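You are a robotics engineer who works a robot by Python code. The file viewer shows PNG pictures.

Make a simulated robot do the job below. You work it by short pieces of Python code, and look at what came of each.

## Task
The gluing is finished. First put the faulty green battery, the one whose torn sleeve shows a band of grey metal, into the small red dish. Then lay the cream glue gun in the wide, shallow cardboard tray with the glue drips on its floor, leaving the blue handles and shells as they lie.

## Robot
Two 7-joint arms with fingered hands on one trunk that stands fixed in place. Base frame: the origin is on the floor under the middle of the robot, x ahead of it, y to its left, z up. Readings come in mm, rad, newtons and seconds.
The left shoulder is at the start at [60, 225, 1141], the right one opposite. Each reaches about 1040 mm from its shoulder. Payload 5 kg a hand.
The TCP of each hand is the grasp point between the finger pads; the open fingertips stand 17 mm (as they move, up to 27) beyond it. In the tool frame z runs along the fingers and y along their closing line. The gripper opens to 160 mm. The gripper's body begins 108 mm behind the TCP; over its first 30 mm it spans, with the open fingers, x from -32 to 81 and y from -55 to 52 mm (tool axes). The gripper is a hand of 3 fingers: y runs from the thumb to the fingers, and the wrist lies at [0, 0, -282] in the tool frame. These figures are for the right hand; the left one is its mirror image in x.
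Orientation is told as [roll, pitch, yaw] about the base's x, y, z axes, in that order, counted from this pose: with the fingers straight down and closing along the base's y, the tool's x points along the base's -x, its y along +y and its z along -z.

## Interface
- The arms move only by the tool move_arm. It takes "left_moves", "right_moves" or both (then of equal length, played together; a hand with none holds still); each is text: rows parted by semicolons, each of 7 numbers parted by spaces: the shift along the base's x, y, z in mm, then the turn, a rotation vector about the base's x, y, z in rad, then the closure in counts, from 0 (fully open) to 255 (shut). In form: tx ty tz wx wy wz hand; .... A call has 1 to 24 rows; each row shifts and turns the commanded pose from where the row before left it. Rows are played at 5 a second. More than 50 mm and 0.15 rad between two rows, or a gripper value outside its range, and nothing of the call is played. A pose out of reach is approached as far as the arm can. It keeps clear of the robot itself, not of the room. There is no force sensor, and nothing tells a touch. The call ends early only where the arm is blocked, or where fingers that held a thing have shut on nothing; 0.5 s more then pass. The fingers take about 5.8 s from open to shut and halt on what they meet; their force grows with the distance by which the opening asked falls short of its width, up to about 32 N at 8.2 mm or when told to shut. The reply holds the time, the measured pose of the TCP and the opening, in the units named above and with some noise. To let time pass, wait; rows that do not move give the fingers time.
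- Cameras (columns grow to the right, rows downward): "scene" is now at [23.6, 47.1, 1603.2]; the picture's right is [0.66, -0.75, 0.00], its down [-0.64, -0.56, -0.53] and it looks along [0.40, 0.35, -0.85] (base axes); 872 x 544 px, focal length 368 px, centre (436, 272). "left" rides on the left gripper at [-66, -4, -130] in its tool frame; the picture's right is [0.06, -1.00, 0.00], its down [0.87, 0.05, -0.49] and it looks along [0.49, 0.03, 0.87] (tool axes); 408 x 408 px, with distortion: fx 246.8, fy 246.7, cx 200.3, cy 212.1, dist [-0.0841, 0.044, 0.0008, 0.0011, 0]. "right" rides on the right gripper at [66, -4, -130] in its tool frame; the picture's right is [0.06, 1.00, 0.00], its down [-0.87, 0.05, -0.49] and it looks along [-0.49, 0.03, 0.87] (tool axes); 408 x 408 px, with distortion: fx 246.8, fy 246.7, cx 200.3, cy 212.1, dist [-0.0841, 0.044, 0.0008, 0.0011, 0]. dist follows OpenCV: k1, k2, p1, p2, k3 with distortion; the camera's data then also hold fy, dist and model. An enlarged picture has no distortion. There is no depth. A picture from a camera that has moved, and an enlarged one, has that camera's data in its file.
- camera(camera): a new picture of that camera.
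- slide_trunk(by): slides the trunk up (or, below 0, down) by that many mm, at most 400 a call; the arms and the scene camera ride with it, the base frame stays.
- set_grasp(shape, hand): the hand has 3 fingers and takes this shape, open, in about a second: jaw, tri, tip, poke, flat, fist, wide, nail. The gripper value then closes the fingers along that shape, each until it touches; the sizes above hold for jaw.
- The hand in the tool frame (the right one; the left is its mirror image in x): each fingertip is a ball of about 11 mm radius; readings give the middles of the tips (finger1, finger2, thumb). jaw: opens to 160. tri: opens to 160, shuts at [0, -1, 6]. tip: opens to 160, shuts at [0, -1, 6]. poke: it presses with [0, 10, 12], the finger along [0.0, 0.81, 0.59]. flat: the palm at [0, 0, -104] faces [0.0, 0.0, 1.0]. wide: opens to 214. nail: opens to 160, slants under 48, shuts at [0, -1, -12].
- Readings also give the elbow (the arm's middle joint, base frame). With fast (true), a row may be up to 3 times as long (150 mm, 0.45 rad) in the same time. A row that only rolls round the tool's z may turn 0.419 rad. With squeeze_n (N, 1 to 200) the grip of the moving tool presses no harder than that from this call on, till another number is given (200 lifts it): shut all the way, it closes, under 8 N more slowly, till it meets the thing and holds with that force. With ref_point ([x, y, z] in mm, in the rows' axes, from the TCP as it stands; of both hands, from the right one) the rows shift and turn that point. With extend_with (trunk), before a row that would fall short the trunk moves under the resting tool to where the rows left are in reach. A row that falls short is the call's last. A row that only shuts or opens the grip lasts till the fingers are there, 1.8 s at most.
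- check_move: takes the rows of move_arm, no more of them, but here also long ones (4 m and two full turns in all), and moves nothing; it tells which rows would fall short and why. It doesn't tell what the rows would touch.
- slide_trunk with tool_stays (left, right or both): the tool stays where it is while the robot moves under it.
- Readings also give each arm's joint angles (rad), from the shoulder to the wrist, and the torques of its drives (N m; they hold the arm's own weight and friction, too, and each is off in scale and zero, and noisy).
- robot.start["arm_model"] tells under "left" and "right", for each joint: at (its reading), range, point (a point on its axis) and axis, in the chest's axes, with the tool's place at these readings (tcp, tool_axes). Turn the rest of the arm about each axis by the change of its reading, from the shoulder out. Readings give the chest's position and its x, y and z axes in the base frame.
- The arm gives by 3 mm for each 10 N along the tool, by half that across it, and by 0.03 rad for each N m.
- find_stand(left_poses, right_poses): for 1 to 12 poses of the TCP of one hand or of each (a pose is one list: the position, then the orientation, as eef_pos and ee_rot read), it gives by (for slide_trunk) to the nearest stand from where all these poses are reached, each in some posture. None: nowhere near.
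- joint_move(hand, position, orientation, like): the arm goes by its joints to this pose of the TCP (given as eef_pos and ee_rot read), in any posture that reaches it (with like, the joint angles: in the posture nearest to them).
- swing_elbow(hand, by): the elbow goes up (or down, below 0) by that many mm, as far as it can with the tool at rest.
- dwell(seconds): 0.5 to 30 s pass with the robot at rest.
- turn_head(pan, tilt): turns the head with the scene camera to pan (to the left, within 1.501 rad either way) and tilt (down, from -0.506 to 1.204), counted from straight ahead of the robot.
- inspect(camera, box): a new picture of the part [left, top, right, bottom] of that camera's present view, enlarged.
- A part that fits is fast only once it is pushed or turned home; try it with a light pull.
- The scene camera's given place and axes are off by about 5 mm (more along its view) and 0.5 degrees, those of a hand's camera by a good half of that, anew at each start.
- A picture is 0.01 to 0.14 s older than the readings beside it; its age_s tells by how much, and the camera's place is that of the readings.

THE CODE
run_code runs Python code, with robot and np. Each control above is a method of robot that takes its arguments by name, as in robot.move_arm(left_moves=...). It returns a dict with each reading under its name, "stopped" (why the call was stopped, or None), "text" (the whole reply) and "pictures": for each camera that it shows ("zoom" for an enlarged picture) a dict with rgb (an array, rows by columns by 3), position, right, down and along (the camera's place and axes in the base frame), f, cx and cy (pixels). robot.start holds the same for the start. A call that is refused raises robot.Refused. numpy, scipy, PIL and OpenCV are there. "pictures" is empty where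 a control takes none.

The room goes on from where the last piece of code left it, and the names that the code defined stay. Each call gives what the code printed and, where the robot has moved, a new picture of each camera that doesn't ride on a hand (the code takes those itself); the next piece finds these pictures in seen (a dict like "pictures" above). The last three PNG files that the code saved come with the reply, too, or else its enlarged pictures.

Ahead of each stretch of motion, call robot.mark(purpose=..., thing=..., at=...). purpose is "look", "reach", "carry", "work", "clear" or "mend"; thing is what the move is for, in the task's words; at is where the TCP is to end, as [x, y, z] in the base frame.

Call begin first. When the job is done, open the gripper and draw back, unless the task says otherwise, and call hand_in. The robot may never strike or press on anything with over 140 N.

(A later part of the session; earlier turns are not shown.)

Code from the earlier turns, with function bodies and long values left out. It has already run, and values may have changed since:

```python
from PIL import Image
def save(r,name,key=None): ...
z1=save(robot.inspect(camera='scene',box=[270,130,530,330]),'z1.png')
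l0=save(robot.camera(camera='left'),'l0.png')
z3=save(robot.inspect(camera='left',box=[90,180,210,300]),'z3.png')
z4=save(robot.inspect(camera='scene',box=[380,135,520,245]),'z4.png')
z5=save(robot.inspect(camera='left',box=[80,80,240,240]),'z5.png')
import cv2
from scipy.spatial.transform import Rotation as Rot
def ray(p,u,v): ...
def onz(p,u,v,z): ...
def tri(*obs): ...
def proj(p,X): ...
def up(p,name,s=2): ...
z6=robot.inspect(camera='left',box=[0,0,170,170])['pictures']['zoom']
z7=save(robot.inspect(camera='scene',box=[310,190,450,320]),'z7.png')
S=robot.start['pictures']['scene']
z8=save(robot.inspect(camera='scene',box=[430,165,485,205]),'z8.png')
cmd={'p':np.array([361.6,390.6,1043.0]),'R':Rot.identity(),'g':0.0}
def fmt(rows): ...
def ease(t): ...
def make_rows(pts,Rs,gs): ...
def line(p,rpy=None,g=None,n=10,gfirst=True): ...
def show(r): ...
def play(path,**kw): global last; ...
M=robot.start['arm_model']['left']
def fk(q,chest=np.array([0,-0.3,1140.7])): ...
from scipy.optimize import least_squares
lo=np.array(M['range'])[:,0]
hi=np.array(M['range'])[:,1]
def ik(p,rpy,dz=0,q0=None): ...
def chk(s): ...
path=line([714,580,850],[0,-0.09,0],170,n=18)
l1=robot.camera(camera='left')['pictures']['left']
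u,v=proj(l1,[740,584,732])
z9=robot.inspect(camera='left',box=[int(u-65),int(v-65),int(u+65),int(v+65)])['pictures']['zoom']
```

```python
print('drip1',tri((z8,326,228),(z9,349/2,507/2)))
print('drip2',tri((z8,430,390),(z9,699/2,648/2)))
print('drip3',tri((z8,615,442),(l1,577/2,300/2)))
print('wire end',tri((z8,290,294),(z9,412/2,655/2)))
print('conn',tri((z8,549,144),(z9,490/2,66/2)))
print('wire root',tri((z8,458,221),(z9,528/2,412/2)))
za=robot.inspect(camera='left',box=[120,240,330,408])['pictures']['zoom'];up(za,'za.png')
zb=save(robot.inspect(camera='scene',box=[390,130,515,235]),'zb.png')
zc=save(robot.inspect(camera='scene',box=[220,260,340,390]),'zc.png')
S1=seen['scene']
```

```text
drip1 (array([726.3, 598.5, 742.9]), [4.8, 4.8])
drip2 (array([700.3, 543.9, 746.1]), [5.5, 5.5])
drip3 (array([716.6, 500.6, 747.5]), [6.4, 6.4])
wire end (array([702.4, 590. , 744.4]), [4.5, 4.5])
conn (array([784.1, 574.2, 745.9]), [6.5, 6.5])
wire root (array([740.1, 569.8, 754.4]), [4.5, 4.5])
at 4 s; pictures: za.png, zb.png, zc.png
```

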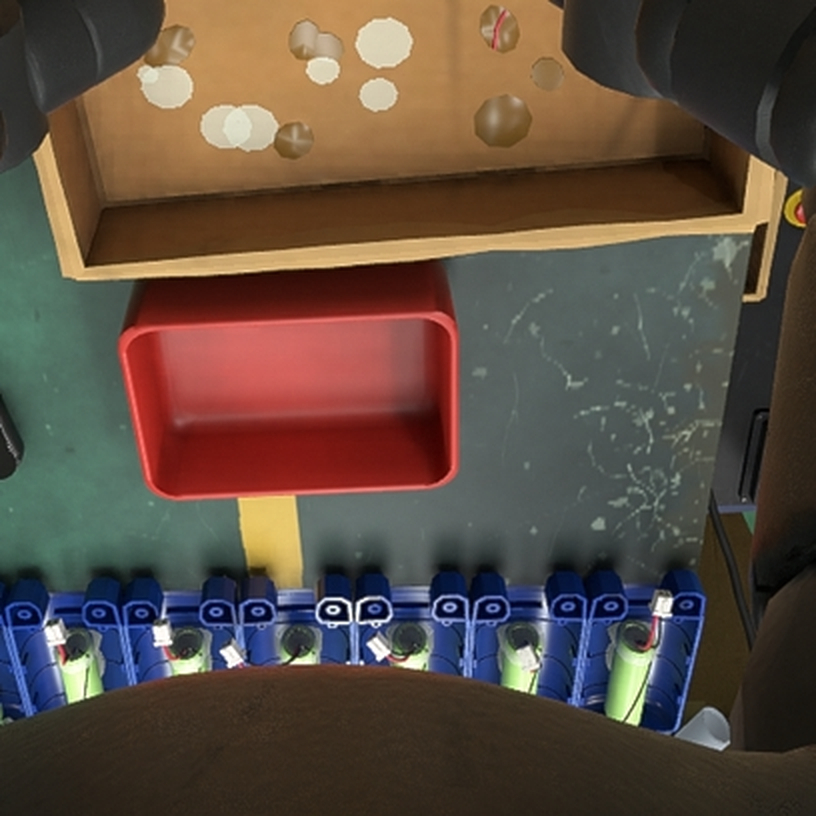

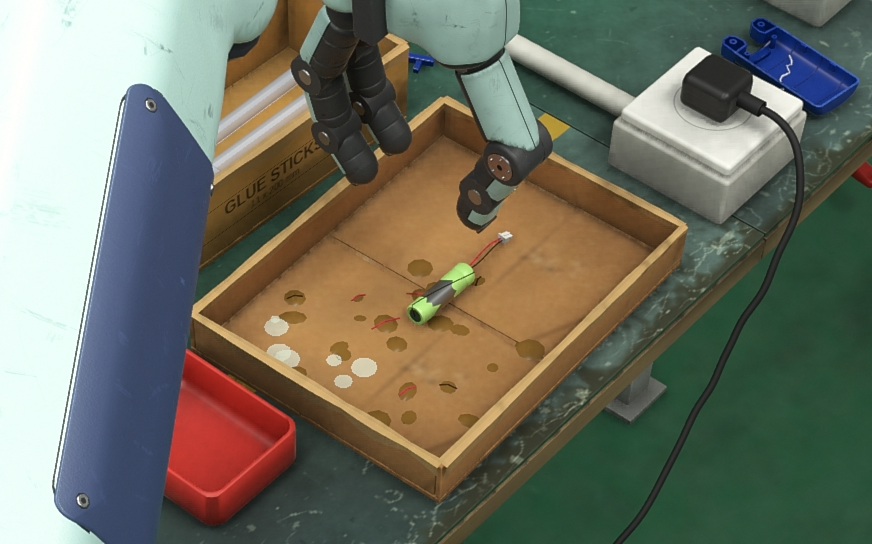

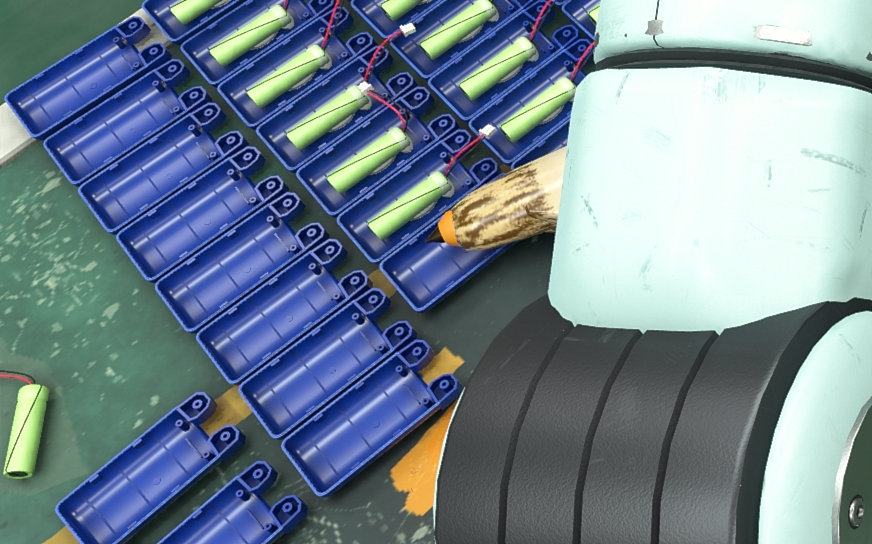

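```python
def toolR(r): return Rot.from_euler('xyz',r['left_ee_rot']).as_matrix()@np.diag([-1,1,-1.])
def tips(r): return [np.array(r['left_eef_pos'])+toolR(r)@np.array(t) for t in r['left_fingertips']]
r1=last
for nm,z in dict(S=S,z1=z1,z4=z4,z7=z7,z8=z8,zb=zb,zc=zc,S1=S1).items(): z['cam']='s';z['st']='s0'
for z in (l0,z3,z5,z6): z['cam']='l';z['st']='l0'
for z in (l1,z9,za): z['cam']='l';z['st']='l1'
print(l1['position'],z9['position'],za['position'],S1['position'],S['along']*1000,zb['along']*1000,l1['along']*1000,za['along']*1000)
OBS={
'connlast':[(z7,562,291),(z6,341,216),(za,661/2,604/2)],
'conn2':[(z7,480,275),(z6,551/2,533/2),(za,527/2,657/2)],
'conn3':[(z7,431,225),(z6,379/2,517/2),(za,378/2,648/2)],
'conn4':[(z7,380,176),(z6,206/2,512/2),(za,231/2,654/2)],
'conn5':[(z7,364,153),(z6,128/2,490/2),(za,161/2,632/2)],
'stickend':[(z7,545,307),(z6,722/2,532/2),(za,712/2,727/2)],
'stickroot':[(z7,293,413),(z3,133,84)],
'screw':[(z7,252,441),(z3,147,147)],
'holelast':[(z7,564,321),(z6,735/2,470/2),(za,686/2,605/2)],
'hole2':[(z7,518,282),(z6,646/2,473/2),(za,609/2,605/2)],
'drip1':[(z8,326,228),(z9,349/2,507/2)],
'drip2':[(z8,430,390),(z9,699/2,648/2)],
'drip3':[(z8,615,442),(l1,577/2,300/2)],
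'drip4':[(zb,364,368),(za,384/2,42/2)],
'drip5':[(zb,343,381),(za,378/2,94/2)],
'wireend':[(z8,290,294),(z9,412/2,655/2)],
'conn':[(z8,549,144),(z9,490/2,66/2)],
'wireroot':[(z8,458,221),(z9,528/2,412/2)],
'trayNL':[(zb,199,314),(za,85/2,267/2)],
'trayNR':[(zb,441,458),(za,742/2,213/2)],
'trayFL':[(zb,446,103),(l1,143/2,1/2)],
'yellow1':[(z7,505,140),(z6,221/2,172/2)],
}
del OBS['yellow1']
t1=tips(r1)
KN=[(t1[0],[(zb,394,136),(l1,274/2,347/2)]),(t1[1],[(zb,361,168),(l1,292/2,437/2)]),(t1[2],[(zb,475,212),(l1,523/2,378/2)])]
def corr(p,x,sts):
    c=x[0:6] if p['cam']=='s' else x[6:12]
    B=np.array([p['right'],p['down'],p['along']],float).T
    e=np.zeros(6)
    if p['st'] in sts:
        i=sts.index(p['st']);e=x[12+6*i:18+6*i]
    B2=B@Rot.from_rotvec(c[3:]+e[3:]).as_matrix()
    q={k:v for k,v in p.items()}
    q.update(position=np.array(p['position'])+B@(c[:3]+e[:3]),right=B2[:,0],down=B2[:,1],along=B2[:,2])
    return q
def BA(verbose=True):
    global XC,STS,PT
    names=list(OBS);STS=sorted({o[0]['st'] for n in names for o in OBS[n]})
    nc=12+6*len(STS)
    sig=np.r_[[4,4,7,.007,.007,.007],[2.2,2.2,3.5,.004,.004,.004],np.tile([.6,.6,.6,.0015,.0015,.0015],len(STS))]
    x0=np.r_[np.zeros(nc),np.concatenate([tri(*OBS[n])[0] for n in names])]
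    def f(x):
        res=[x[:nc]/sig];cache={}
        def C(p):
            if id(p) not in cache: cache[id(p)]=corr(p,x,STS)
            return cache[id(p)]
        for i,n in enumerate(names):
            X=x[nc+3*i:nc+3*i+3]
            for p,u,v in OBS[n]:
                s=max(1.0,p['f']/1000)
                res.append((proj(C(p),X)-[u,v])/s)
        for X,ob in KN:
            for p,u,v in ob:
                d=np.linalg.norm(X-p['position'])
                res.append((proj(C(p),X)-[u,v])/(p['f']*1.5/d))
        return np.concatenate(res)
    s=least_squares(f,x0,x_scale=np.r_[sig,np.ones(3*len(names))],loss='soft_l1',f_scale=2)
    XC=s.x[:nc];PT={n:s.x[nc+3*i:nc+3*i+3] for i,n in enumerate(names)}
    cov=np.linalg.inv(s.jac.T@s.jac);sd=np.sqrt(np.diag(cov))
    print('cost',s.cost,'scene',XC[:3],XC[3:6]*1000,'hand',XC[6:9],XC[9:12]*1000)
    if verbose:
        for i,n in enumerate(names): print(n,PT[n],sd[nc+3*i:nc+3*i+3],[round(float(np.linalg.norm(proj(cc(p),PT[n])-[u,v])),1) for p,u,v in OBS[n]])
        for X,ob in KN: print(X,[proj(cc(p),X)-[u,v] for p,u,v in ob])
def cc(p): return corr(p,XC,STS)
BA()
```

```text
[768.  576.8 984.3] [768.  576.8 984.3] [768.  576.8 984.3] [  23.6   47.2 1603.2] [ 402.1  352.4 -845.1] [ 402.1  352.4 -845.1] [-412.9   27.1 -910.4] [-412.9   27.1 -910.4]
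cost 39.152873844127576 scene [ 2.6 -3.5  2.8] [3.9 6.1 2.3] hand [1.  3.1 1.4] [-1.1  1.1 -1.3]
connlast [414.7 471.8 774.5] [1.3 1.2 1.7] [0.6, 0.5, 0.3]
conn2 [388.2 519.5 775.9] [1.3 1.3 1.8] [0.5, 0.4, 0.6]
conn3 [396.2 574.4 775.3] [1.3 1.3 1.8] [1.0, 0.4, 0.1]
conn4 [401.2 628.3 778.3] [1.3 1.3 1.8] [0.7, 0.2, 0.2]
conn5 [408.9 653.6 774.3] [1.4 1.4 1.8] [0.5, 0.3, 0.4]
stickend [387.3 459.4 799.4] [1.3 1.3 1.8] [1.4, 0.3, 0.9]
stickroot [233.9 524.3 792.1] [1.7 1.7 2.6] [0.7, 0.2]
screw [202.3 520.4 804.3] [1.8 1.7 2.6] [0.3, 0.1]
holelast [402.2 458.5 767.4] [1.3 1.3 1.8] [1.0, 0.5, 0.5]
hole2 [403.5 488.  768.1] [1.4 1.3 1.9] [18.3, 1.2, 1.1]
drip1 [727.7 592.2 758.3] [0.9 0.9 2. ] [0.4, 0.0]
drip2 [703.2 540.2 758.1] [0.9 0.9 1.8] [0.3, 0.0]
drip3 [719.1 498.  757.6] [1.1 1.1 1.9] [1.1, 0.2]
drip4 [641.5 563.8 757.7] [1.1 1.  1.7] [0.2, 0.1]
drip5 [625.  566.1 758.1] [1.1 1.  1.7] [0.3, 0.1]
wireend [704.9 584.4 758.8] [0.9 0.9 1.8] [0.9, 0.0]
conn [783.4 568.7 760. ] [1.  0.8 2.2] [0.8, 0.0]
wireroot [740.6 565.7 768. ] [0.9 0.8 1.9] [8.7, 0.3]
trayNL [590.5 649.9 784.6] [1.2 1.1 1.7] [0.9, 0.2]
trayNR [598.3 470.7 784.7] [1.2 1.1 1.5] [0.6, 0.2]
trayFL [831.9 657.3 785.1] [1.9 1.9 3.5] [1.4, 0.4]
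[728.4 616.  843.9] [array([0.8, 4.3]), array([-0.8, -0.8])]
[697.7 617.  842.4] [array([-1.5,  0.3]), array([-2.9,  0. ])]
[712.6 541.2 846.1] [array([ 2.1, -2.4]), array([2.5, 3. ])]
at 4 s; pictures: none, as the robot has not moved
```

```python
OBS['hole2']=OBS['hole2'][1:];del OBS['wireroot']
BA()
F=np.mean([PT['drip%d'%i][2] for i in range(1,6)]);print('floor',F)
Z9=cc(z9);ZA=cc(za);Z8=cc(z8);Z7=cc(z7);Z3=cc(z3);ZB=cc(zb);ZC=cc(zc);Z4=cc(z4);Z6=cc(z6)
h=F+7
print('bat edges',[onz(Z9,u/2,v/2,h) for u,v in [(487,490),(585,490),(498,745),(591,745),(533,413),(545,766),(492,36)]])
print('bat scene',onz(Z8,313,352,h),onz(Z8,447,235,h))
for h in (778,782,786):
  print(h,'dish rim outer hand',[onz(ZA,u/2,v/2,h) for u,v in [(150,316),(430,309),(122,360),(144,475),(459,345),(458,465),(175,499),(430,489)]])
  print(h,'dish rim outer scene',[onz(Z4,u,v,h) for u,v in [(215,311),(305,370),(187,309),(127,359),(310,391),(246,446),(126,380),(226,446)]])
print('table',onz(ZA,296/2,497/2,753),onz(ZA,302/2,585/2,753),onz(Z6,221/2,172/2,753),onz(Z6,310/2,460/2,753),onz(Z7,505,140,753),onz(Z7,425,203,753))
print('gun', [onz(Z3,u,v,790) for u,v in [(80,303),(133,84),(210,170),(345,185),(270,148),(265,218),(220,230)]])
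print('nozzle',tri((ZC,447,229),(Z3,80,296)),onz(ZC,425,240,790))
```

```text
cost 9.690142422103888 scene [ 1.6 -3.3  3.7] [4.4 6.9 3. ] hand [1.  3.1 1.5] [-1.   0.7 -1.4]
connlast [414.7 471.8 774.4] [1.3 1.2 1.7] [0.1, 0.4, 0.4]
conn2 [388.3 519.6 775.8] [1.3 1.3 1.8] [0.8, 0.3, 0.7]
conn3 [396.3 574.4 775.2] [1.3 1.3 1.8] [0.6, 0.3, 0.1]
conn4 [401.3 628.3 778.3] [1.3 1.3 1.8] [0.4, 0.1, 0.1]
conn5 [409.1 653.6 774.3] [1.4 1.4 1.8] [0.8, 0.4, 0.3]
stickend [387.4 459.4 799.3] [1.3 1.3 1.8] [0.9, 0.3, 0.8]
stickroot [234.1 524.3 792.5] [1.7 1.7 2.6] [0.3, 0.1]
screw [202.5 520.4 804.6] [1.8 1.7 2.6] [0.7, 0.3]
holelast [402.2 458.5 767.2] [1.3 1.3 1.8] [0.7, 0.5, 0.4]
hole2 [403.4 487.4 767.2] [1.3 1.3 1.8] [0.1, 0.1]
drip1 [727.7 592.3 758.4] [0.9 0.9 2. ] [0.9, 0.0]
drip2 [703.2 540.3 758.2] [0.9 0.9 1.8] [0.0, 0.0]
drip3 [719.1 498.2 757.6] [1.1 1.1 1.9] [0.9, 0.1]
drip4 [641.6 563.9 757.8] [1.1 1.  1.7] [0.2, 0.1]
drip5 [625.1 566.1 758.2] [1.1 1.  1.7] [0.3, 0.1]
wireend [705.  584.5 758.9] [0.9 0.9 1.8] [1.3, 0.1]
conn [783.3 568.8 760.1] [1.  0.8 2.2] [0.0, 0.0]
trayNL [590.6 649.8 784.7] [1.2 1.1 1.7] [0.8, 0.2]
trayNR [598.4 470.9 784.6] [1.2 1.1 1.5] [0.5, 0.1]
trayFL [831.7 657.2 785.4] [1.9 1.9 3.5] [1.0, 0.3]
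[728.4 616.  843.9] [array([0.6, 4.4]), array([-0.8, -0.9])]
[697.7 617.  842.4] [array([-1.6,  0.4]), array([-2.9,  0. ])]
[712.6 541.2 846.1] [array([ 2.1, -2.4]), array([2.7, 2.9])]
floor 758.0277776306802
bat edges [array([729.9, 571.9, 765. ]), array([729.1, 557.9, 765. ]), array([691.7, 572.1, 765. ]), array([690.8, 557.8, 765. ]), array([740., 565., 765.]), array([687.9, 565. , 765. ]), array([786.2, 568.6, 765. ])]
bat scene [689.3 564.3 765. ] [739.2 564.9 765. ]
778 dish rim outer hand [array([565.2, 636.3, 778. ]), array([563.1, 554. , 778. ]), array([548.3, 647.1, 778. ]), array([497.7, 647.4, 778. ]), array([548.4, 545.5, 778. ]), array([496.4, 545.6, 778. ]), array([485.7, 638.7, 778. ]), array([485.6, 554.7, 778. ])]
778 dish rim outer scene [array([570. , 636.4, 778. ]), array([570.5, 562.4, 778. ]), array([559.9, 650.6, 778. ]), array([506.4, 649.3, 778. ]), array([560., 549., 778.]), array([503.9, 548.9, 778. ]), array([494.1, 637.9, 778. ]), array([496.2, 557.7, 778. ])]
782 dish rim outer hand [array([569.1, 635.2, 782. ]), array([567. , 554.5, 782. ]), array([552.5, 645.7, 782. ]), array([502.9, 646. , 782. ]), array([552.6, 546.1, 782. ]), array([501.6, 546.2, 782. ]), array([491.1, 637.5, 782. ]), array([491. , 555.1, 782. ])]
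782 dish rim outer scene [array([567.4, 633.6, 782. ]), array([567.8, 559.9, 782. ]), array([557.3, 647.7, 782. ]), array([504.1, 646.4, 782. ]), array([557.4, 546.6, 782. ]), array([501.6, 546.5, 782. ]), array([491.8, 635. , 782. ]), array([493.9, 555.3, 782. ])]
786 dish rim outer hand [array([573., 634., 786.]), array([570.9, 554.9, 786. ]), array([556.7, 644.4, 786. ]), array([508.1, 644.6, 786. ]), array([556.8, 546.7, 786. ]), array([506.8, 546.7, 786. ]), array([496.5, 636.3, 786. ]), array([496.4, 555.5, 786. ])]
786 dish rim outer scene [array([564.8, 630.7, 786. ]), array([565.2, 557.4, 786. ]), array([554.7, 644.7, 786. ]), array([501.8, 643.5, 786. ]), array([554.9, 544.2, 786. ]), array([499.3, 544.1, 786. ]), array([489.6, 632.1, 786. ]), array([491.7, 552.8, 786. ])]
table [450.3 601.5 753. ] [399.4 602.7 753. ] [491.6 602.9 753. ] [413.4 602.9 753. ] [493.6 602.5 753. ] [416.6 604.8 753. ]
gun [array([ 83.6, 589.5, 790. ]), array([232.9, 525.2, 790. ]), array([176.6, 493.5, 790. ]), array([162., 419., 790.]), array([189. , 458.2, 790. ]), array([141.7, 467.1, 790. ]), array([134.6, 494.4, 790. ])]
nozzle (array([ 85.5, 590.1, 785.4]), [0.5, 0.5]) [ 72.6 590.2 790. ]
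at 4 s; pictures: none, as the robot has not moved
```

```python
def ontoolx(p,u,v,x,r):
    o,d=ray(p,u,v);R=toolR(r);o=R.T@(o-np.array(r['left_eef_pos']));d=R.T@d
    return o+d*(x-o[0])/d[0]
L1=cc(l1)
for w in (10,12,14):
    print(w,'thumb dist',ontoolx(L1,588/2,377/2,-w,r1),ontoolx(ZB,476,197,w,r1),'mid',ontoolx(L1,770/2,437/2,-w-2,r1),ontoolx(ZB,501,167,w+2,r1))
    print(w,'f dist',ontoolx(L1,178/2,342/2,-15-w,r1),ontoolx(L1,208/2,447/2,15-w,r1),ontoolx(ZB,322,139,15+w,r1),'mid',ontoolx(L1,35/2,418/2,-15-w,r1),ontoolx(ZB,306,78,15+w,r1))
zd=save(robot.inspect(camera='scene',box=[410,115,500,185]),'zd.png')
```

```text
10 thumb dist [-10.  -48.4 -15.6] [ 10.  -45.2 -18.3] mid [-12.  -71.9 -50.8] [ 12.  -64.1 -53.6]
10 f dist [-25.   54.1 -14.2] [  5.   53.3 -15.8] [ 25.   56.7 -13. ] mid [-25.   66.2 -52.4] [ 25.   64.9 -53.3]
12 thumb dist [-12.  -46.8 -19.9] [ 12.  -46.8 -20.9] mid [-14.  -69.2 -53.9] [ 14.  -65.6 -56.1]
12 f dist [-27.   51.1 -20.3] [  3.   51.7 -19.2] [ 27.   54.7 -15.7] mid [-27.   62.5 -56.4] [ 27.   62.9 -55.9]
14 thumb dist [-14.  -45.1 -24.1] [ 14.  -48.4 -23.5] mid [-16.  -66.6 -57. ] [ 16.  -67.2 -58.6]
14 f dist [-29.   48.  -26.3] [  1.   50.  -22.5] [ 29.   52.7 -18.4] mid [-29.   58.9 -60.4] [ 29.   60.8 -58.4]
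at 4 s; pictures: zd.png
```

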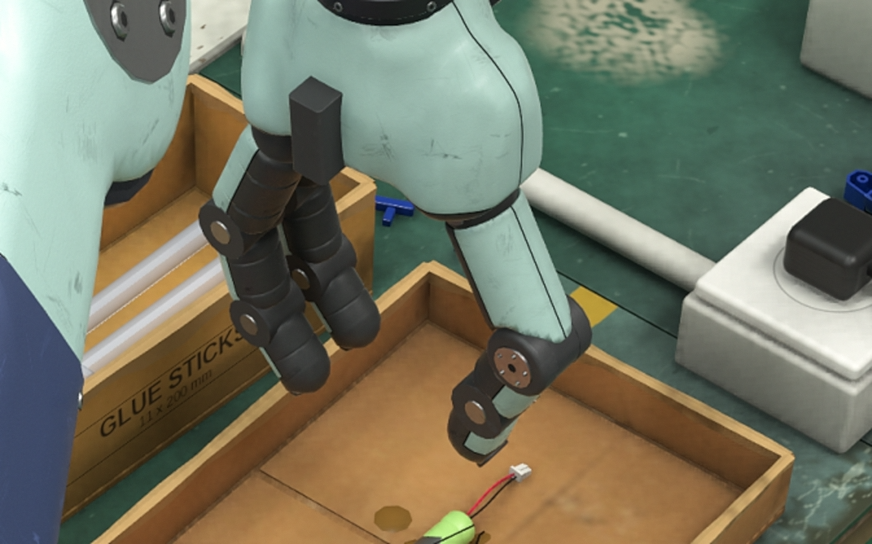

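```python
robot.mark(purpose='reach',thing='faulty green battery',at=[719.5,565,776])
path=line([719.5,565.5,800],[0,-0.04,0],202,n=6)
print(robot.check_move(left_moves=fmt(make_rows(*path))+'; 0 0 -25 0 0 0 202')['text'])
r2=play(path)
l2=robot.camera(camera='left')['pictures']['left'];up(l2,'l2.png')
ze=robot.inspect(camera='left',box=[110,100,290,280])['pictures']['zoom'];up(ze,'ze.png')
zf=save(robot.inspect(camera='scene',box=[420,150,490,210]),'zf.png')
for z in (l2,ze): z['cam']='l';z['st']='l2'
zf['cam']='s';zf['st']='s0'
for n in ('drip1','drip2','drip3','drip4','drip5','conn','wireend'): print(n,2*proj(cc(ze),PT[n]),2*proj(cc(l2),PT[n]))
for t in tips(r2): print(t,2*proj(cc(ze),t),proj(cc(zf),t))
```

```text
every row is in reach
left fingertips at the last pose, as now bent (base frame): [[734.0, 602.0, 770.0], [704.0, 602.0, 768.0], [719.0, 527.0, 770.0]]
t 5.6 stopped None
   left_eef_pos [719.0, 565.0, 800.7]
   left_ee_rot [0.0, -0.04, -0.003]
   left_finger_gap 33.8
   left_fingertips [[-15.2, 27.1, 6.8], [15.6, 27.4, 5.7], [-0.3, -28.2, 5.1]]
   left_joint angles [0.489, 1.148, 0.021, 0.724, -0.709, 1.283, 0.859]
   left_joint torques [-10.33, -32.08, 2.15, -8.37, 0.03, -0.12, -0.08]
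   left_elbow [396.7, 435.8, 1202.4]
   chest position [0.1, -0.5, 1140.7]
   cmd [719.5 565.5 800. ]
drip1 [235.6 307.2] [322.2 333.1]
drip2 [552.8 426.7] [465.2 386.7]
drip3 [807.3 322.7] [578.4 340.6]
drip4 [435.1 716.9] [412.  517.6]
drip5 [428.4 782.6] [409.  547.1]
conn [347.6 -88.6] [373.3 159.7]
wireend [297.5 433. ] [349.9 389.5]
[734.5 592.1 794.5] [190.2 336.5] [401.1 200. ]
[703.7 592.4 794.4] [220.4 540.7] [343.  246.9]
[719.4 536.8 795.6] [609.7 422.4] [498.3 295.5]
at 6 s; pictures: scene, l2.png, ze.png, zf.png
```

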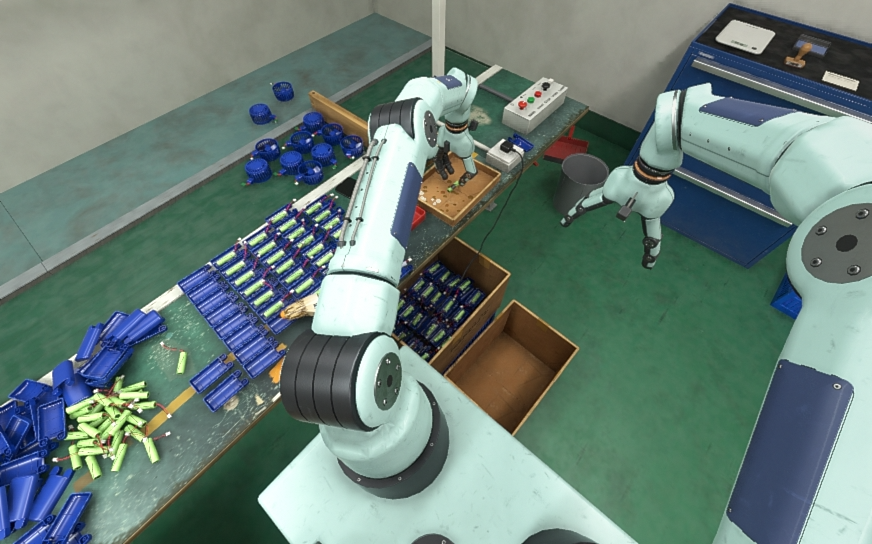

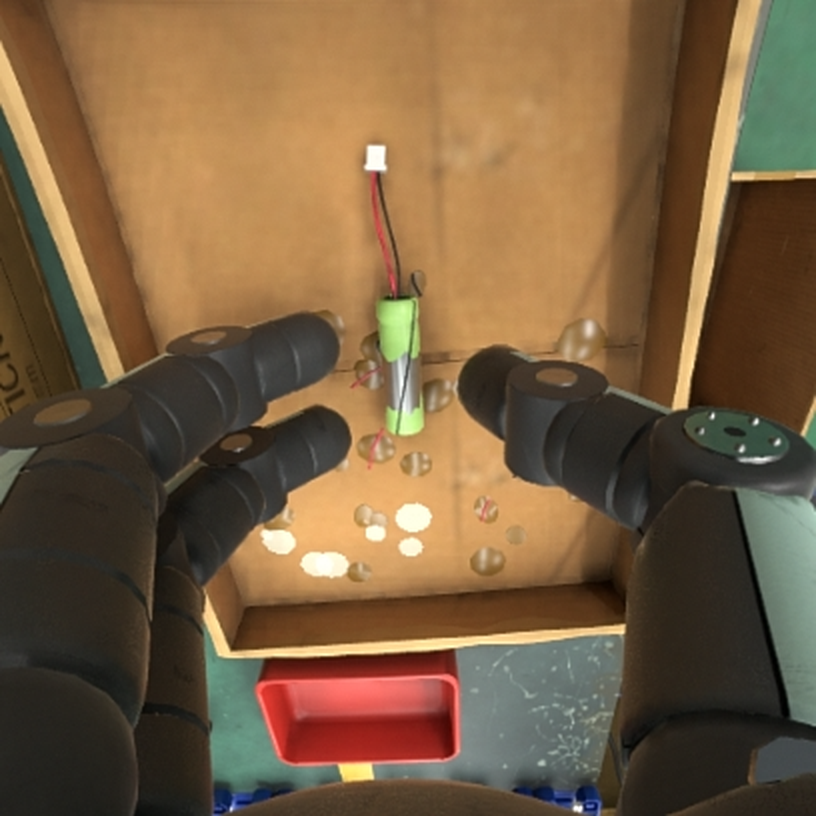

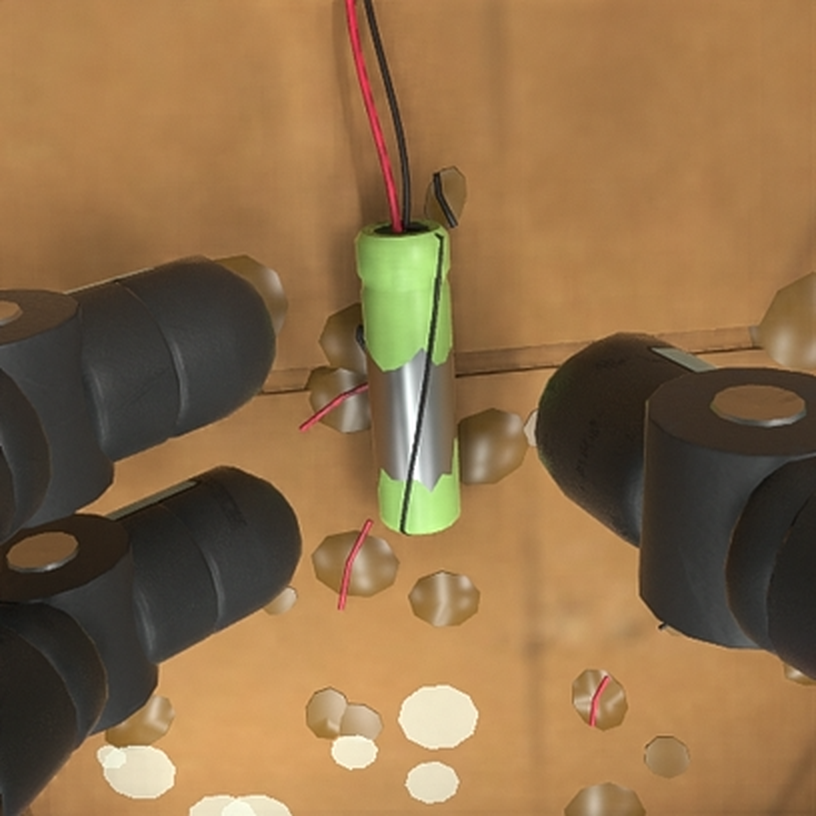

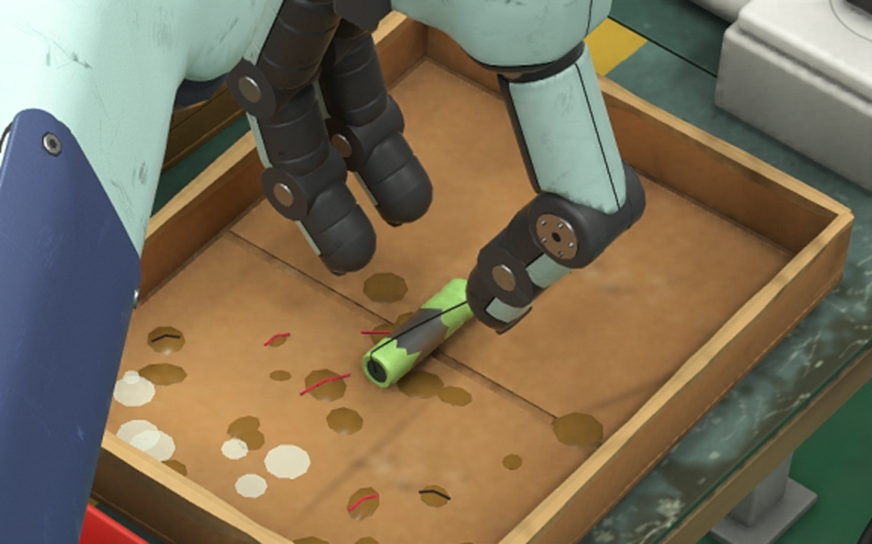

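```python
OBS['drip3'].append((l2,581/2,340/2));OBS['drip4'].append((ze,438/2,716/2));OBS['drip5'].append((ze,432/2,782/2));OBS['conn'].append((l2,375/2,157/2));OBS['wireend'].append((ze,301/2,430/2))
OBS['trayNL'].append((l2,231/2,650/2))
t2=tips(r2)
KN+= [(t2[0],[(zf,403,194),(ze,197/2,335/2)]),(t2[1],[(zf,346,243),(ze,230/2,539/2)]),(t2[2],[(zf,498,296),(ze,618/2,414/2)])]
BA()
F=np.mean([PT['drip%d'%i][2] for i in range(1,6)]);print('floor',F)
ZE=cc(ze);h=F+7
print([onz(ZE,u/2,v/2,h) for u,v in [(362,300),(450,300),(379,515),(459,515),(403,228),(419,533)]],onz(cc(l2),375/2,145/2,F+2))
from scipy.optimize import minimize
DC=np.array([530,596.]);DH=np.array([35,47.]);DR=7;RIM=781.5;DF=757
def sd_in(P):
    q=np.abs(P[:,:2]-DC)-(DH-DR)
    return -(np.linalg.norm(np.maximum(q,0),axis=1)+np.minimum(q.max(1),0)-DR)
def clear(P,rad):
    d=sd_in(P);dz=np.maximum(P[:,2]-RIM,0)
    return np.where(d>0,np.hypot(d,dz),np.where(dz>0,dz,d))-rad
def fingers(gap):
    y=gap/2+11;P=[];r=[]
    for k in np.linspace(0,1,6):
        for x in (-15,15): P.append([x,y+16*k,6-24*k]);r.append(11+1.5*k)
        P.append([0,-y-10*k,5-24*k]);r.append(11.7+1.5*k)
    return np.array(P),np.array(r)
def place(v,s,gap=19,a0=-0.04):
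    R=(Rot.from_euler('z',v[3])*Rot.from_euler('y',v[4])*Rot.from_euler('x',v[5])).as_matrix()
    P,r=fingers(gap);Pw=v[:3]+P@(R@np.diag([-1,1,-1.])).T
    B=np.array([[-s,7,-10],[-s,-7,-10],[51-s,7,-10],[51-s,-7,-10],[97.5-s,7,-15],[97.5-s,0.5,-15]])
    Bw=v[:3]+B@(R@Rot.from_euler('y',-a0).as_matrix()).T
    Bf=np.r_[[(Bw[0]+Bw[1])/2]]+(B-[-s,0,-10])@Rot.from_euler('z',v[3]).as_matrix().T
    return clear(Pw,r),sd_in(Bf),(Bw[0,2]+Bw[1,2])/2-7-DF,Bw[:4,2].mean()-7-DF
for s in (27,30,32):
  for y0 in (-1.1,-2.05):
    for pm in (0.04,0.2):
      res=minimize(lambda v:place(v/[1,1,1,50,50,50],s)[3],[528,608,795,y0*50,-2,0],constraints=[{'type':'ineq','fun':lambda v:(lambda o:np.r_[o[0]-1.5,o[1]-1,o[2]])(place(v/[1,1,1,50,50,50],s))}],bounds=[(None,None)]*4+[(-pm*50,0),(-6,6)],method='SLSQP',options={'maxiter':300})
      v=res.x/[1,1,1,50,50,50];o=place(v,s);print(s,res.success,v[:3],[round(float(x),3) for x in v[3:]],'rear',round(o[2],1),'mid',round(o[3],1))
```

```text
cost 11.84685144937044 scene [ 1.6 -3.7  3.5] [3.6 6.5 3.5] hand [0.5 3.4 2.1] [-0.6  0.9 -0.8]
connlast [414.4 472.2 773.9] [1.1 1.1 1.5] [0.2, 0.4, 0.4]
conn2 [388.  519.9 775.3] [1.2 1.1 1.6] [0.8, 0.3, 0.7]
conn3 [396.  574.8 774.6] [1.2 1.1 1.5] [0.6, 0.3, 0.1]
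conn4 [401.  628.7 777.7] [1.2 1.2 1.6] [0.4, 0.1, 0.1]
conn5 [408.8 654.  773.7] [1.2 1.2 1.6] [0.8, 0.4, 0.3]
stickend [387.  459.8 798.8] [1.1 1.1 1.5] [1.0, 0.3, 0.8]
stickroot [233.8 524.8 791.9] [1.5 1.5 2.4] [0.2, 0.1]
screw [202.1 520.9 804. ] [1.7 1.5 2.4] [0.8, 0.3]
holelast [401.9 458.9 766.7] [1.2 1.1 1.6] [0.8, 0.5, 0.4]
hole2 [403.1 487.8 766.7] [1.2 1.1 1.6] [0.1, 0.1]
drip1 [727.5 592.6 757.6] [0.7 0.7 1.7] [1.0, 0.1]
drip2 [702.9 540.5 757.5] [0.7 0.7 1.5] [0.0, 0.0]
drip3 [718.7 498.2 757.1] [0.8 0.9 1.5] [1.3, 0.2, 0.2]
drip4 [641.2 564.2 757.3] [0.9 0.7 1.3] [0.1, 0.2, 0.1]
drip5 [624.7 566.3 757.7] [0.9 0.7 1.3] [0.3, 0.3, 0.2]
wireend [704.7 584.7 758. ] [0.7 0.6 1.5] [1.4, 0.2, 0.1]
conn [783.2 569.  759.1] [0.7 0.6 1.9] [0.4, 0.1, 0.4]
trayNL [590.4 650.3 784.1] [1.1 0.9 1.4] [1.0, 0.2, 0.3]
trayNR [598.1 471.1 784.1] [1.  0.9 1.3] [0.6, 0.1]
trayFL [831.9 657.7 784.2] [1.8 1.8 3.3] [0.9, 0.3]
[728.4 616.  843.9] [array([1.1, 3.5]), array([-0.5, -1.1])]
[697.7 617.  842.4] [array([-1.1, -0.4]), array([-2.6, -0. ])]
[712.6 541.2 846.1] [array([ 2.7, -3.3]), array([3.3, 2.8])]
[734.5 592.1 794.5] [array([-1. ,  4.4]), array([-0.9, -1. ])]
[703.7 592.4 794.4] [array([-2. ,  2.3]), array([-2.4, -0.3])]
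[719.4 536.8 795.6] [array([ 1.3, -2.1]), array([-0.6,  2.6])]
floor 757.425850086331
[array([728.9, 571.8, 764.4]), array([728.1, 558. , 764.4]), array([690.7, 572. , 764.4]), array([689.9, 558.2, 764.4]), array([739.8, 564.7, 764.4]), array([686.8, 565.3, 764.4])] [786.8 568.7 759.4]
27 True [524.6 612.1 794.5] [-1.108, -0.0, 0.12] rear 21.7 mid 20.6
27 True [524.6 612.1 794.5] [-1.108, -0.0, 0.12] rear 21.7 mid 20.6
27 True [529.5 615.2 792.7] [-2.079, 0.0, 0.12] rear 19.9 mid 18.8
27 True [529.5 615.2 792.7] [-2.079, 0.0, 0.12] rear 19.9 mid 18.8
30 False [537.4 614.5 778.7] [-1.318, -0.0, 0.12] rear 6.0 mid 4.9
30 False [537.4 614.5 778.7] [-1.318, 0.0, 0.12] rear 6.0 mid 4.9
30 True [528.  612.6 790.4] [-2.079, -0.0, 0.12] rear 17.6 mid 16.6
30 True [528.  612.6 790.4] [-2.079, -0.0, 0.12] rear 17.6 mid 16.6
32 True [527.1 608.1 788.9] [-1.105, -0.04, 0.049] rear 14.9 mid 14.9
32 True [527.1 608.1 788.9] [-1.104, -0.04, 0.049] rear 14.9 mid 14.9
32 True [527.2 610.8 788.5] [-2.081, -0.0, 0.105] rear 15.8 mid 14.8
32 True [527.2 610.8 788.5] [-2.081, -0.0, 0.105] rear 15.8 mid 14.8
at 6 s; pictures: none, as the robot has not moved
```

```python
robot.mark(purpose='reach',thing='faulty green battery',at=[720.3,565.5,775])
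P,Rs,G=line([720.3,565.7,775.0],None,202,n=5)
P+= [P[-1]];Rs+=[Rs[-1]];G+=[255]
r3=play((P,Rs,G),squeeze_n=8)
l3=robot.camera(camera='left')['pictures']['left']
zg=robot.inspect(camera='left',box=[110,100,290,280])['pictures']['zoom'];up(zg,'zg.png')
zh=save(robot.inspect(camera='scene',box=[420,150,490,210]),'zh.png')
```

```text
t 8.2 stopped None
   left_eef_pos [720.6, 564.8, 774.0]
   left_ee_rot [0.0, -0.04, -0.003]
   left_finger_gap 6.6
   left_fingertips [[-15.2, 12.3, 5.8], [14.9, 14.3, 6.0], [-0.1, -17.0, 5.5]]
   left_joint angles [0.499, 1.201, 0.019, 0.684, -0.702, 1.264, 0.857]
   left_joint torques [-10.22, -31.2, 2.07, -8.63, 0.12, -0.06, -0.06]
   left_elbow [401.7, 437.0, 1179.6]
   chest position [0.1, -0.3, 1140.7]
   cmd [720.3 565.7 775. ]
at 8 s; pictures: scene, zg.png, zh.png
```

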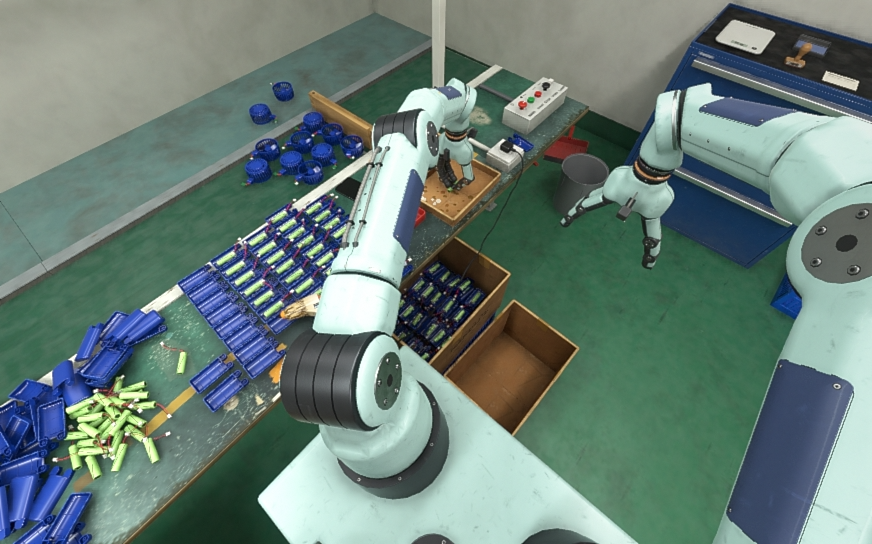

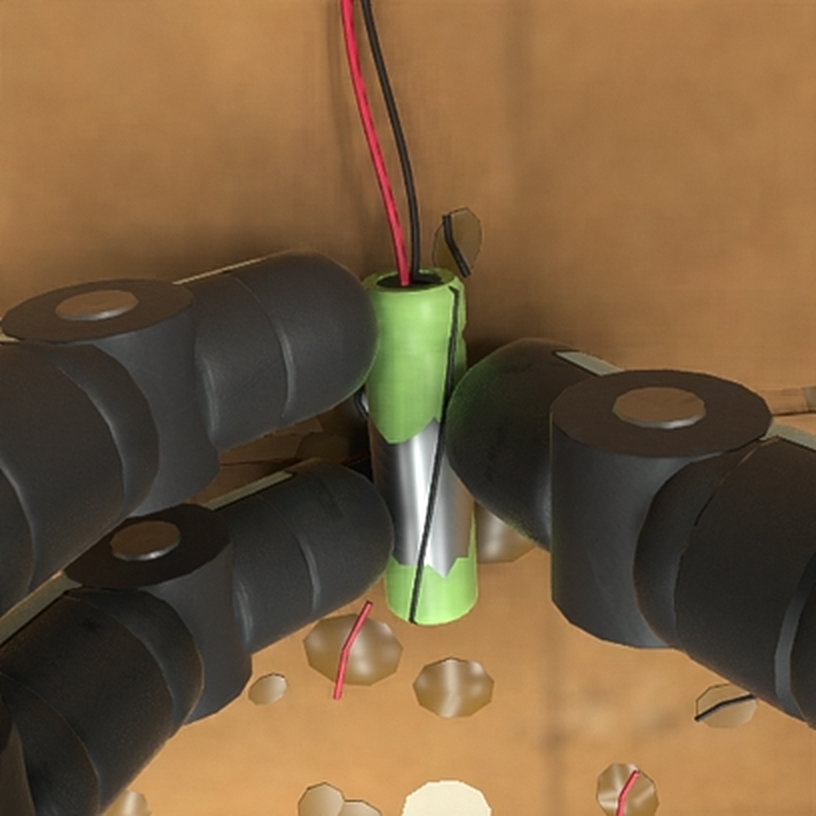

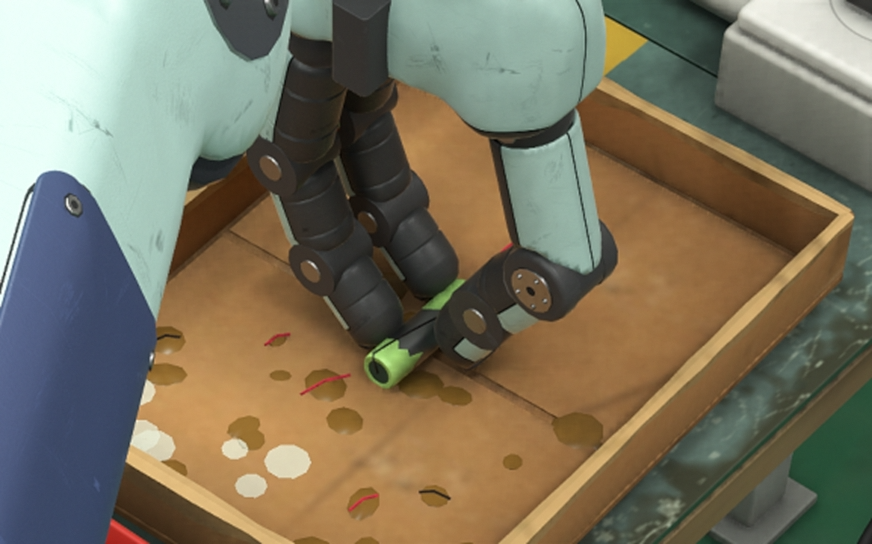

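```python
for z in (l3,zg): z['cam']='l';z['st']='l3'
zh['cam']='s';zh['st']='s0'
zi=robot.inspect(camera='scene',box=[440,170,472,198])['pictures']['zoom'];zi['cam']='s';zi['st']='s0'
im=zi['rgb'].copy();ZI=cc(zi)
t3=tips(r3)
for t,rad in zip(t3,(10.5,10.5,11.5)):
    u,v=proj(ZI,t);d=(t-ZI['position'])@ZI['along'];cv2.circle(im,(int(u),int(v)),int(rad*ZI['f']/d),(0,255,255),1);print(t,u,v)
for x in (688,739.7):
    for a in np.linspace(0,6.28,30):
        u,v=proj(ZI,[x,564.3+7*np.cos(a),764.4+7*np.sin(a)]);cv2.circle(im,(int(u),int(v)),1,(255,0,255),-1)
Image.fromarray(im).save('zi.png')
up(l3,'l3.png')
for n in ('drip3','drip4','drip5','conn'): print(n,2*proj(cc(l3),PT[n]))
print(robot.camera(camera='left')['text'])
```

```text
[736.1 577.1 768.8] 418.7355895265448 207.5618192603156
[706.  579.1 767.4] 313.99329085996663 289.1556862706864
[720.9 547.8 768.5] 484.9094664163036 319.17880278181497
drip3 [611.5 369.8]
drip4 [418.7 561.9]
drip5 [415.3 592.9]
conn [376.8 160.9]
taken
at 8 s; pictures: zi.png, l3.png
```

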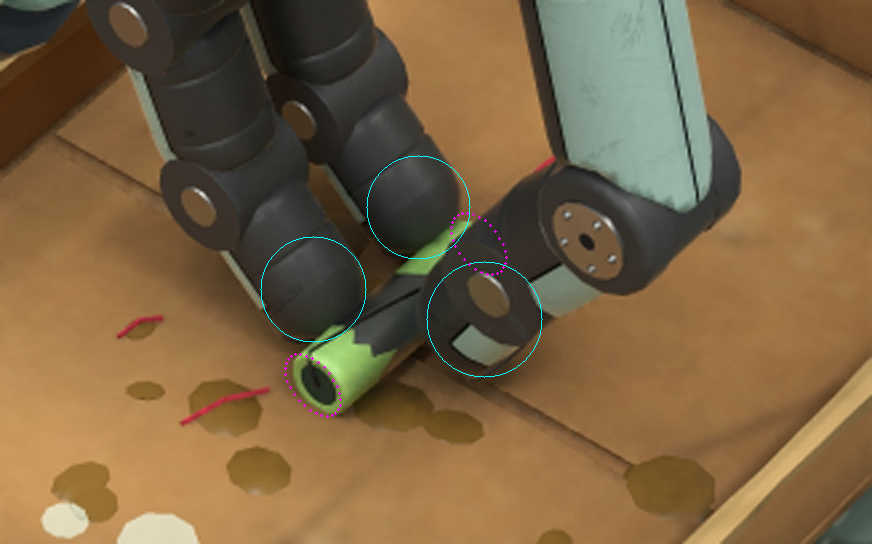

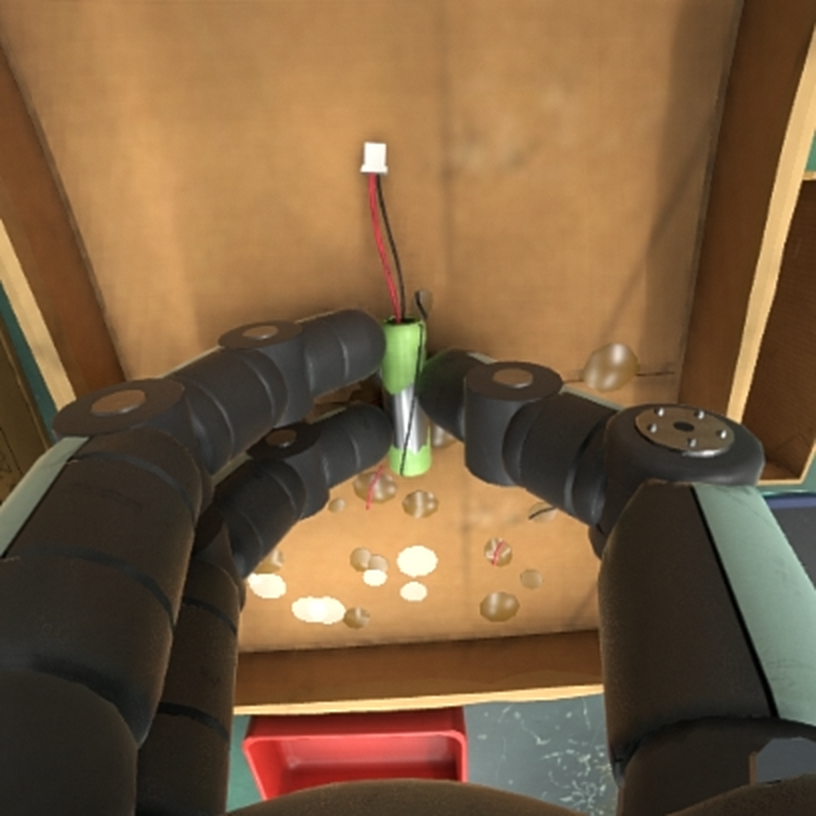

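```python
robot.mark(purpose='carry',thing='faulty green battery',at=[527,608,786])
p0=cmd['p'].copy()
P=[p0+np.array([dx,0,dz]) for dx,dz in [(0,3),(0,9),(0,17),(-2,26),(-6,36),(-12,45)]]
r4=play((P,[cmd['R']]*len(P),[255]*len(P)))
l4=robot.camera(camera='left')['pictures']['left'];up(l4,'l4.png')
zj=save(robot.inspect(camera='scene',box=[420,140,490,200]),'zj.png')
```

```text
t 9.7 stopped stopped in row 6 (left hand): the held thing left the tool; the commanded pose is now the measured one
   left_eef_pos [710.2, 564.9, 814.5]
   left_ee_rot [0.003, -0.043, -0.001]
   left_finger_gap 0.0
   left_fingertips [[-15.9, 6.0, 5.5], [15.4, 7.9, 5.6], [0.2, -9.7, 4.5]]
   left_joint angles [0.487, 1.086, 0.012, 0.813, -0.693, 1.248, 0.878]
   left_joint torques [-9.68, -30.62, 2.29, -8.61, 0.11, 0.0, -0.14]
   left_elbow [391.4, 440.5, 1227.7]
   chest position [-0.2, -0.4, 1140.7]
   cmd [708.3 565.7 820. ]
time_s: 9.7
left_eef_pos: [710.2, 564.9, 814.5]
left_ee_rot: [0.003, -0.043, -0.001]
left_finger_gap: 0.0
left_shape: jaw
left_fingertips: [[-15.9, 6.0, 5.5], [15.4, 7.9, 5.6], [0.2, -9.7, 4.5]]
left_joint angles: [0.487, 1.086, 0.012, 0.813, -0.693, 1.248, 0.878]
left_joint torques: [-9.68, -30.62, 2.29, -8.61, 0.11, 0.0, -0.14]
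left_elbow: [391.4, 440.5, 1227.7]
right_eef_pos: [629.3, 86.5, 983.7]
right_ee_rot: [0.001, 0.001, 0.001]
right_finger_gap: 160.2
right_shape: jaw
right_fingertips: [[14.9, 89.8, 7.3], [-15.1, 89.6, 6.8], [-0.7, -92.2, 4.9]]
right_joint angles: [-0.586, 0.983, -0.103, 1.234, -0.611, 1.318, -1.292]
right_joint torques: [-15.98, -28.1, 1.57, -9.03, -0.2, 0.12, -0.01]
right_elbow: [357.0, -106.1, 1388.2]
left joints allow a turn about the tool's z of: [4.014, -2.618]
trunk travel left (down, up): [-529.0, 61.0]
chest position: [-0.2, -0.4, 1140.7]
chest axes: [[1.0, 0.0, 0.0001], [0.0, 1.0, 0.0], [-0.0001, 0.0, 1.0]]
head pan, tilt: [0.719, 1.007]
stopped in row 6 (left hand): the held thing left the tool; the commanded pose is now the measured one
at 10 s; pictures: scene, l4.png, zj.png
```

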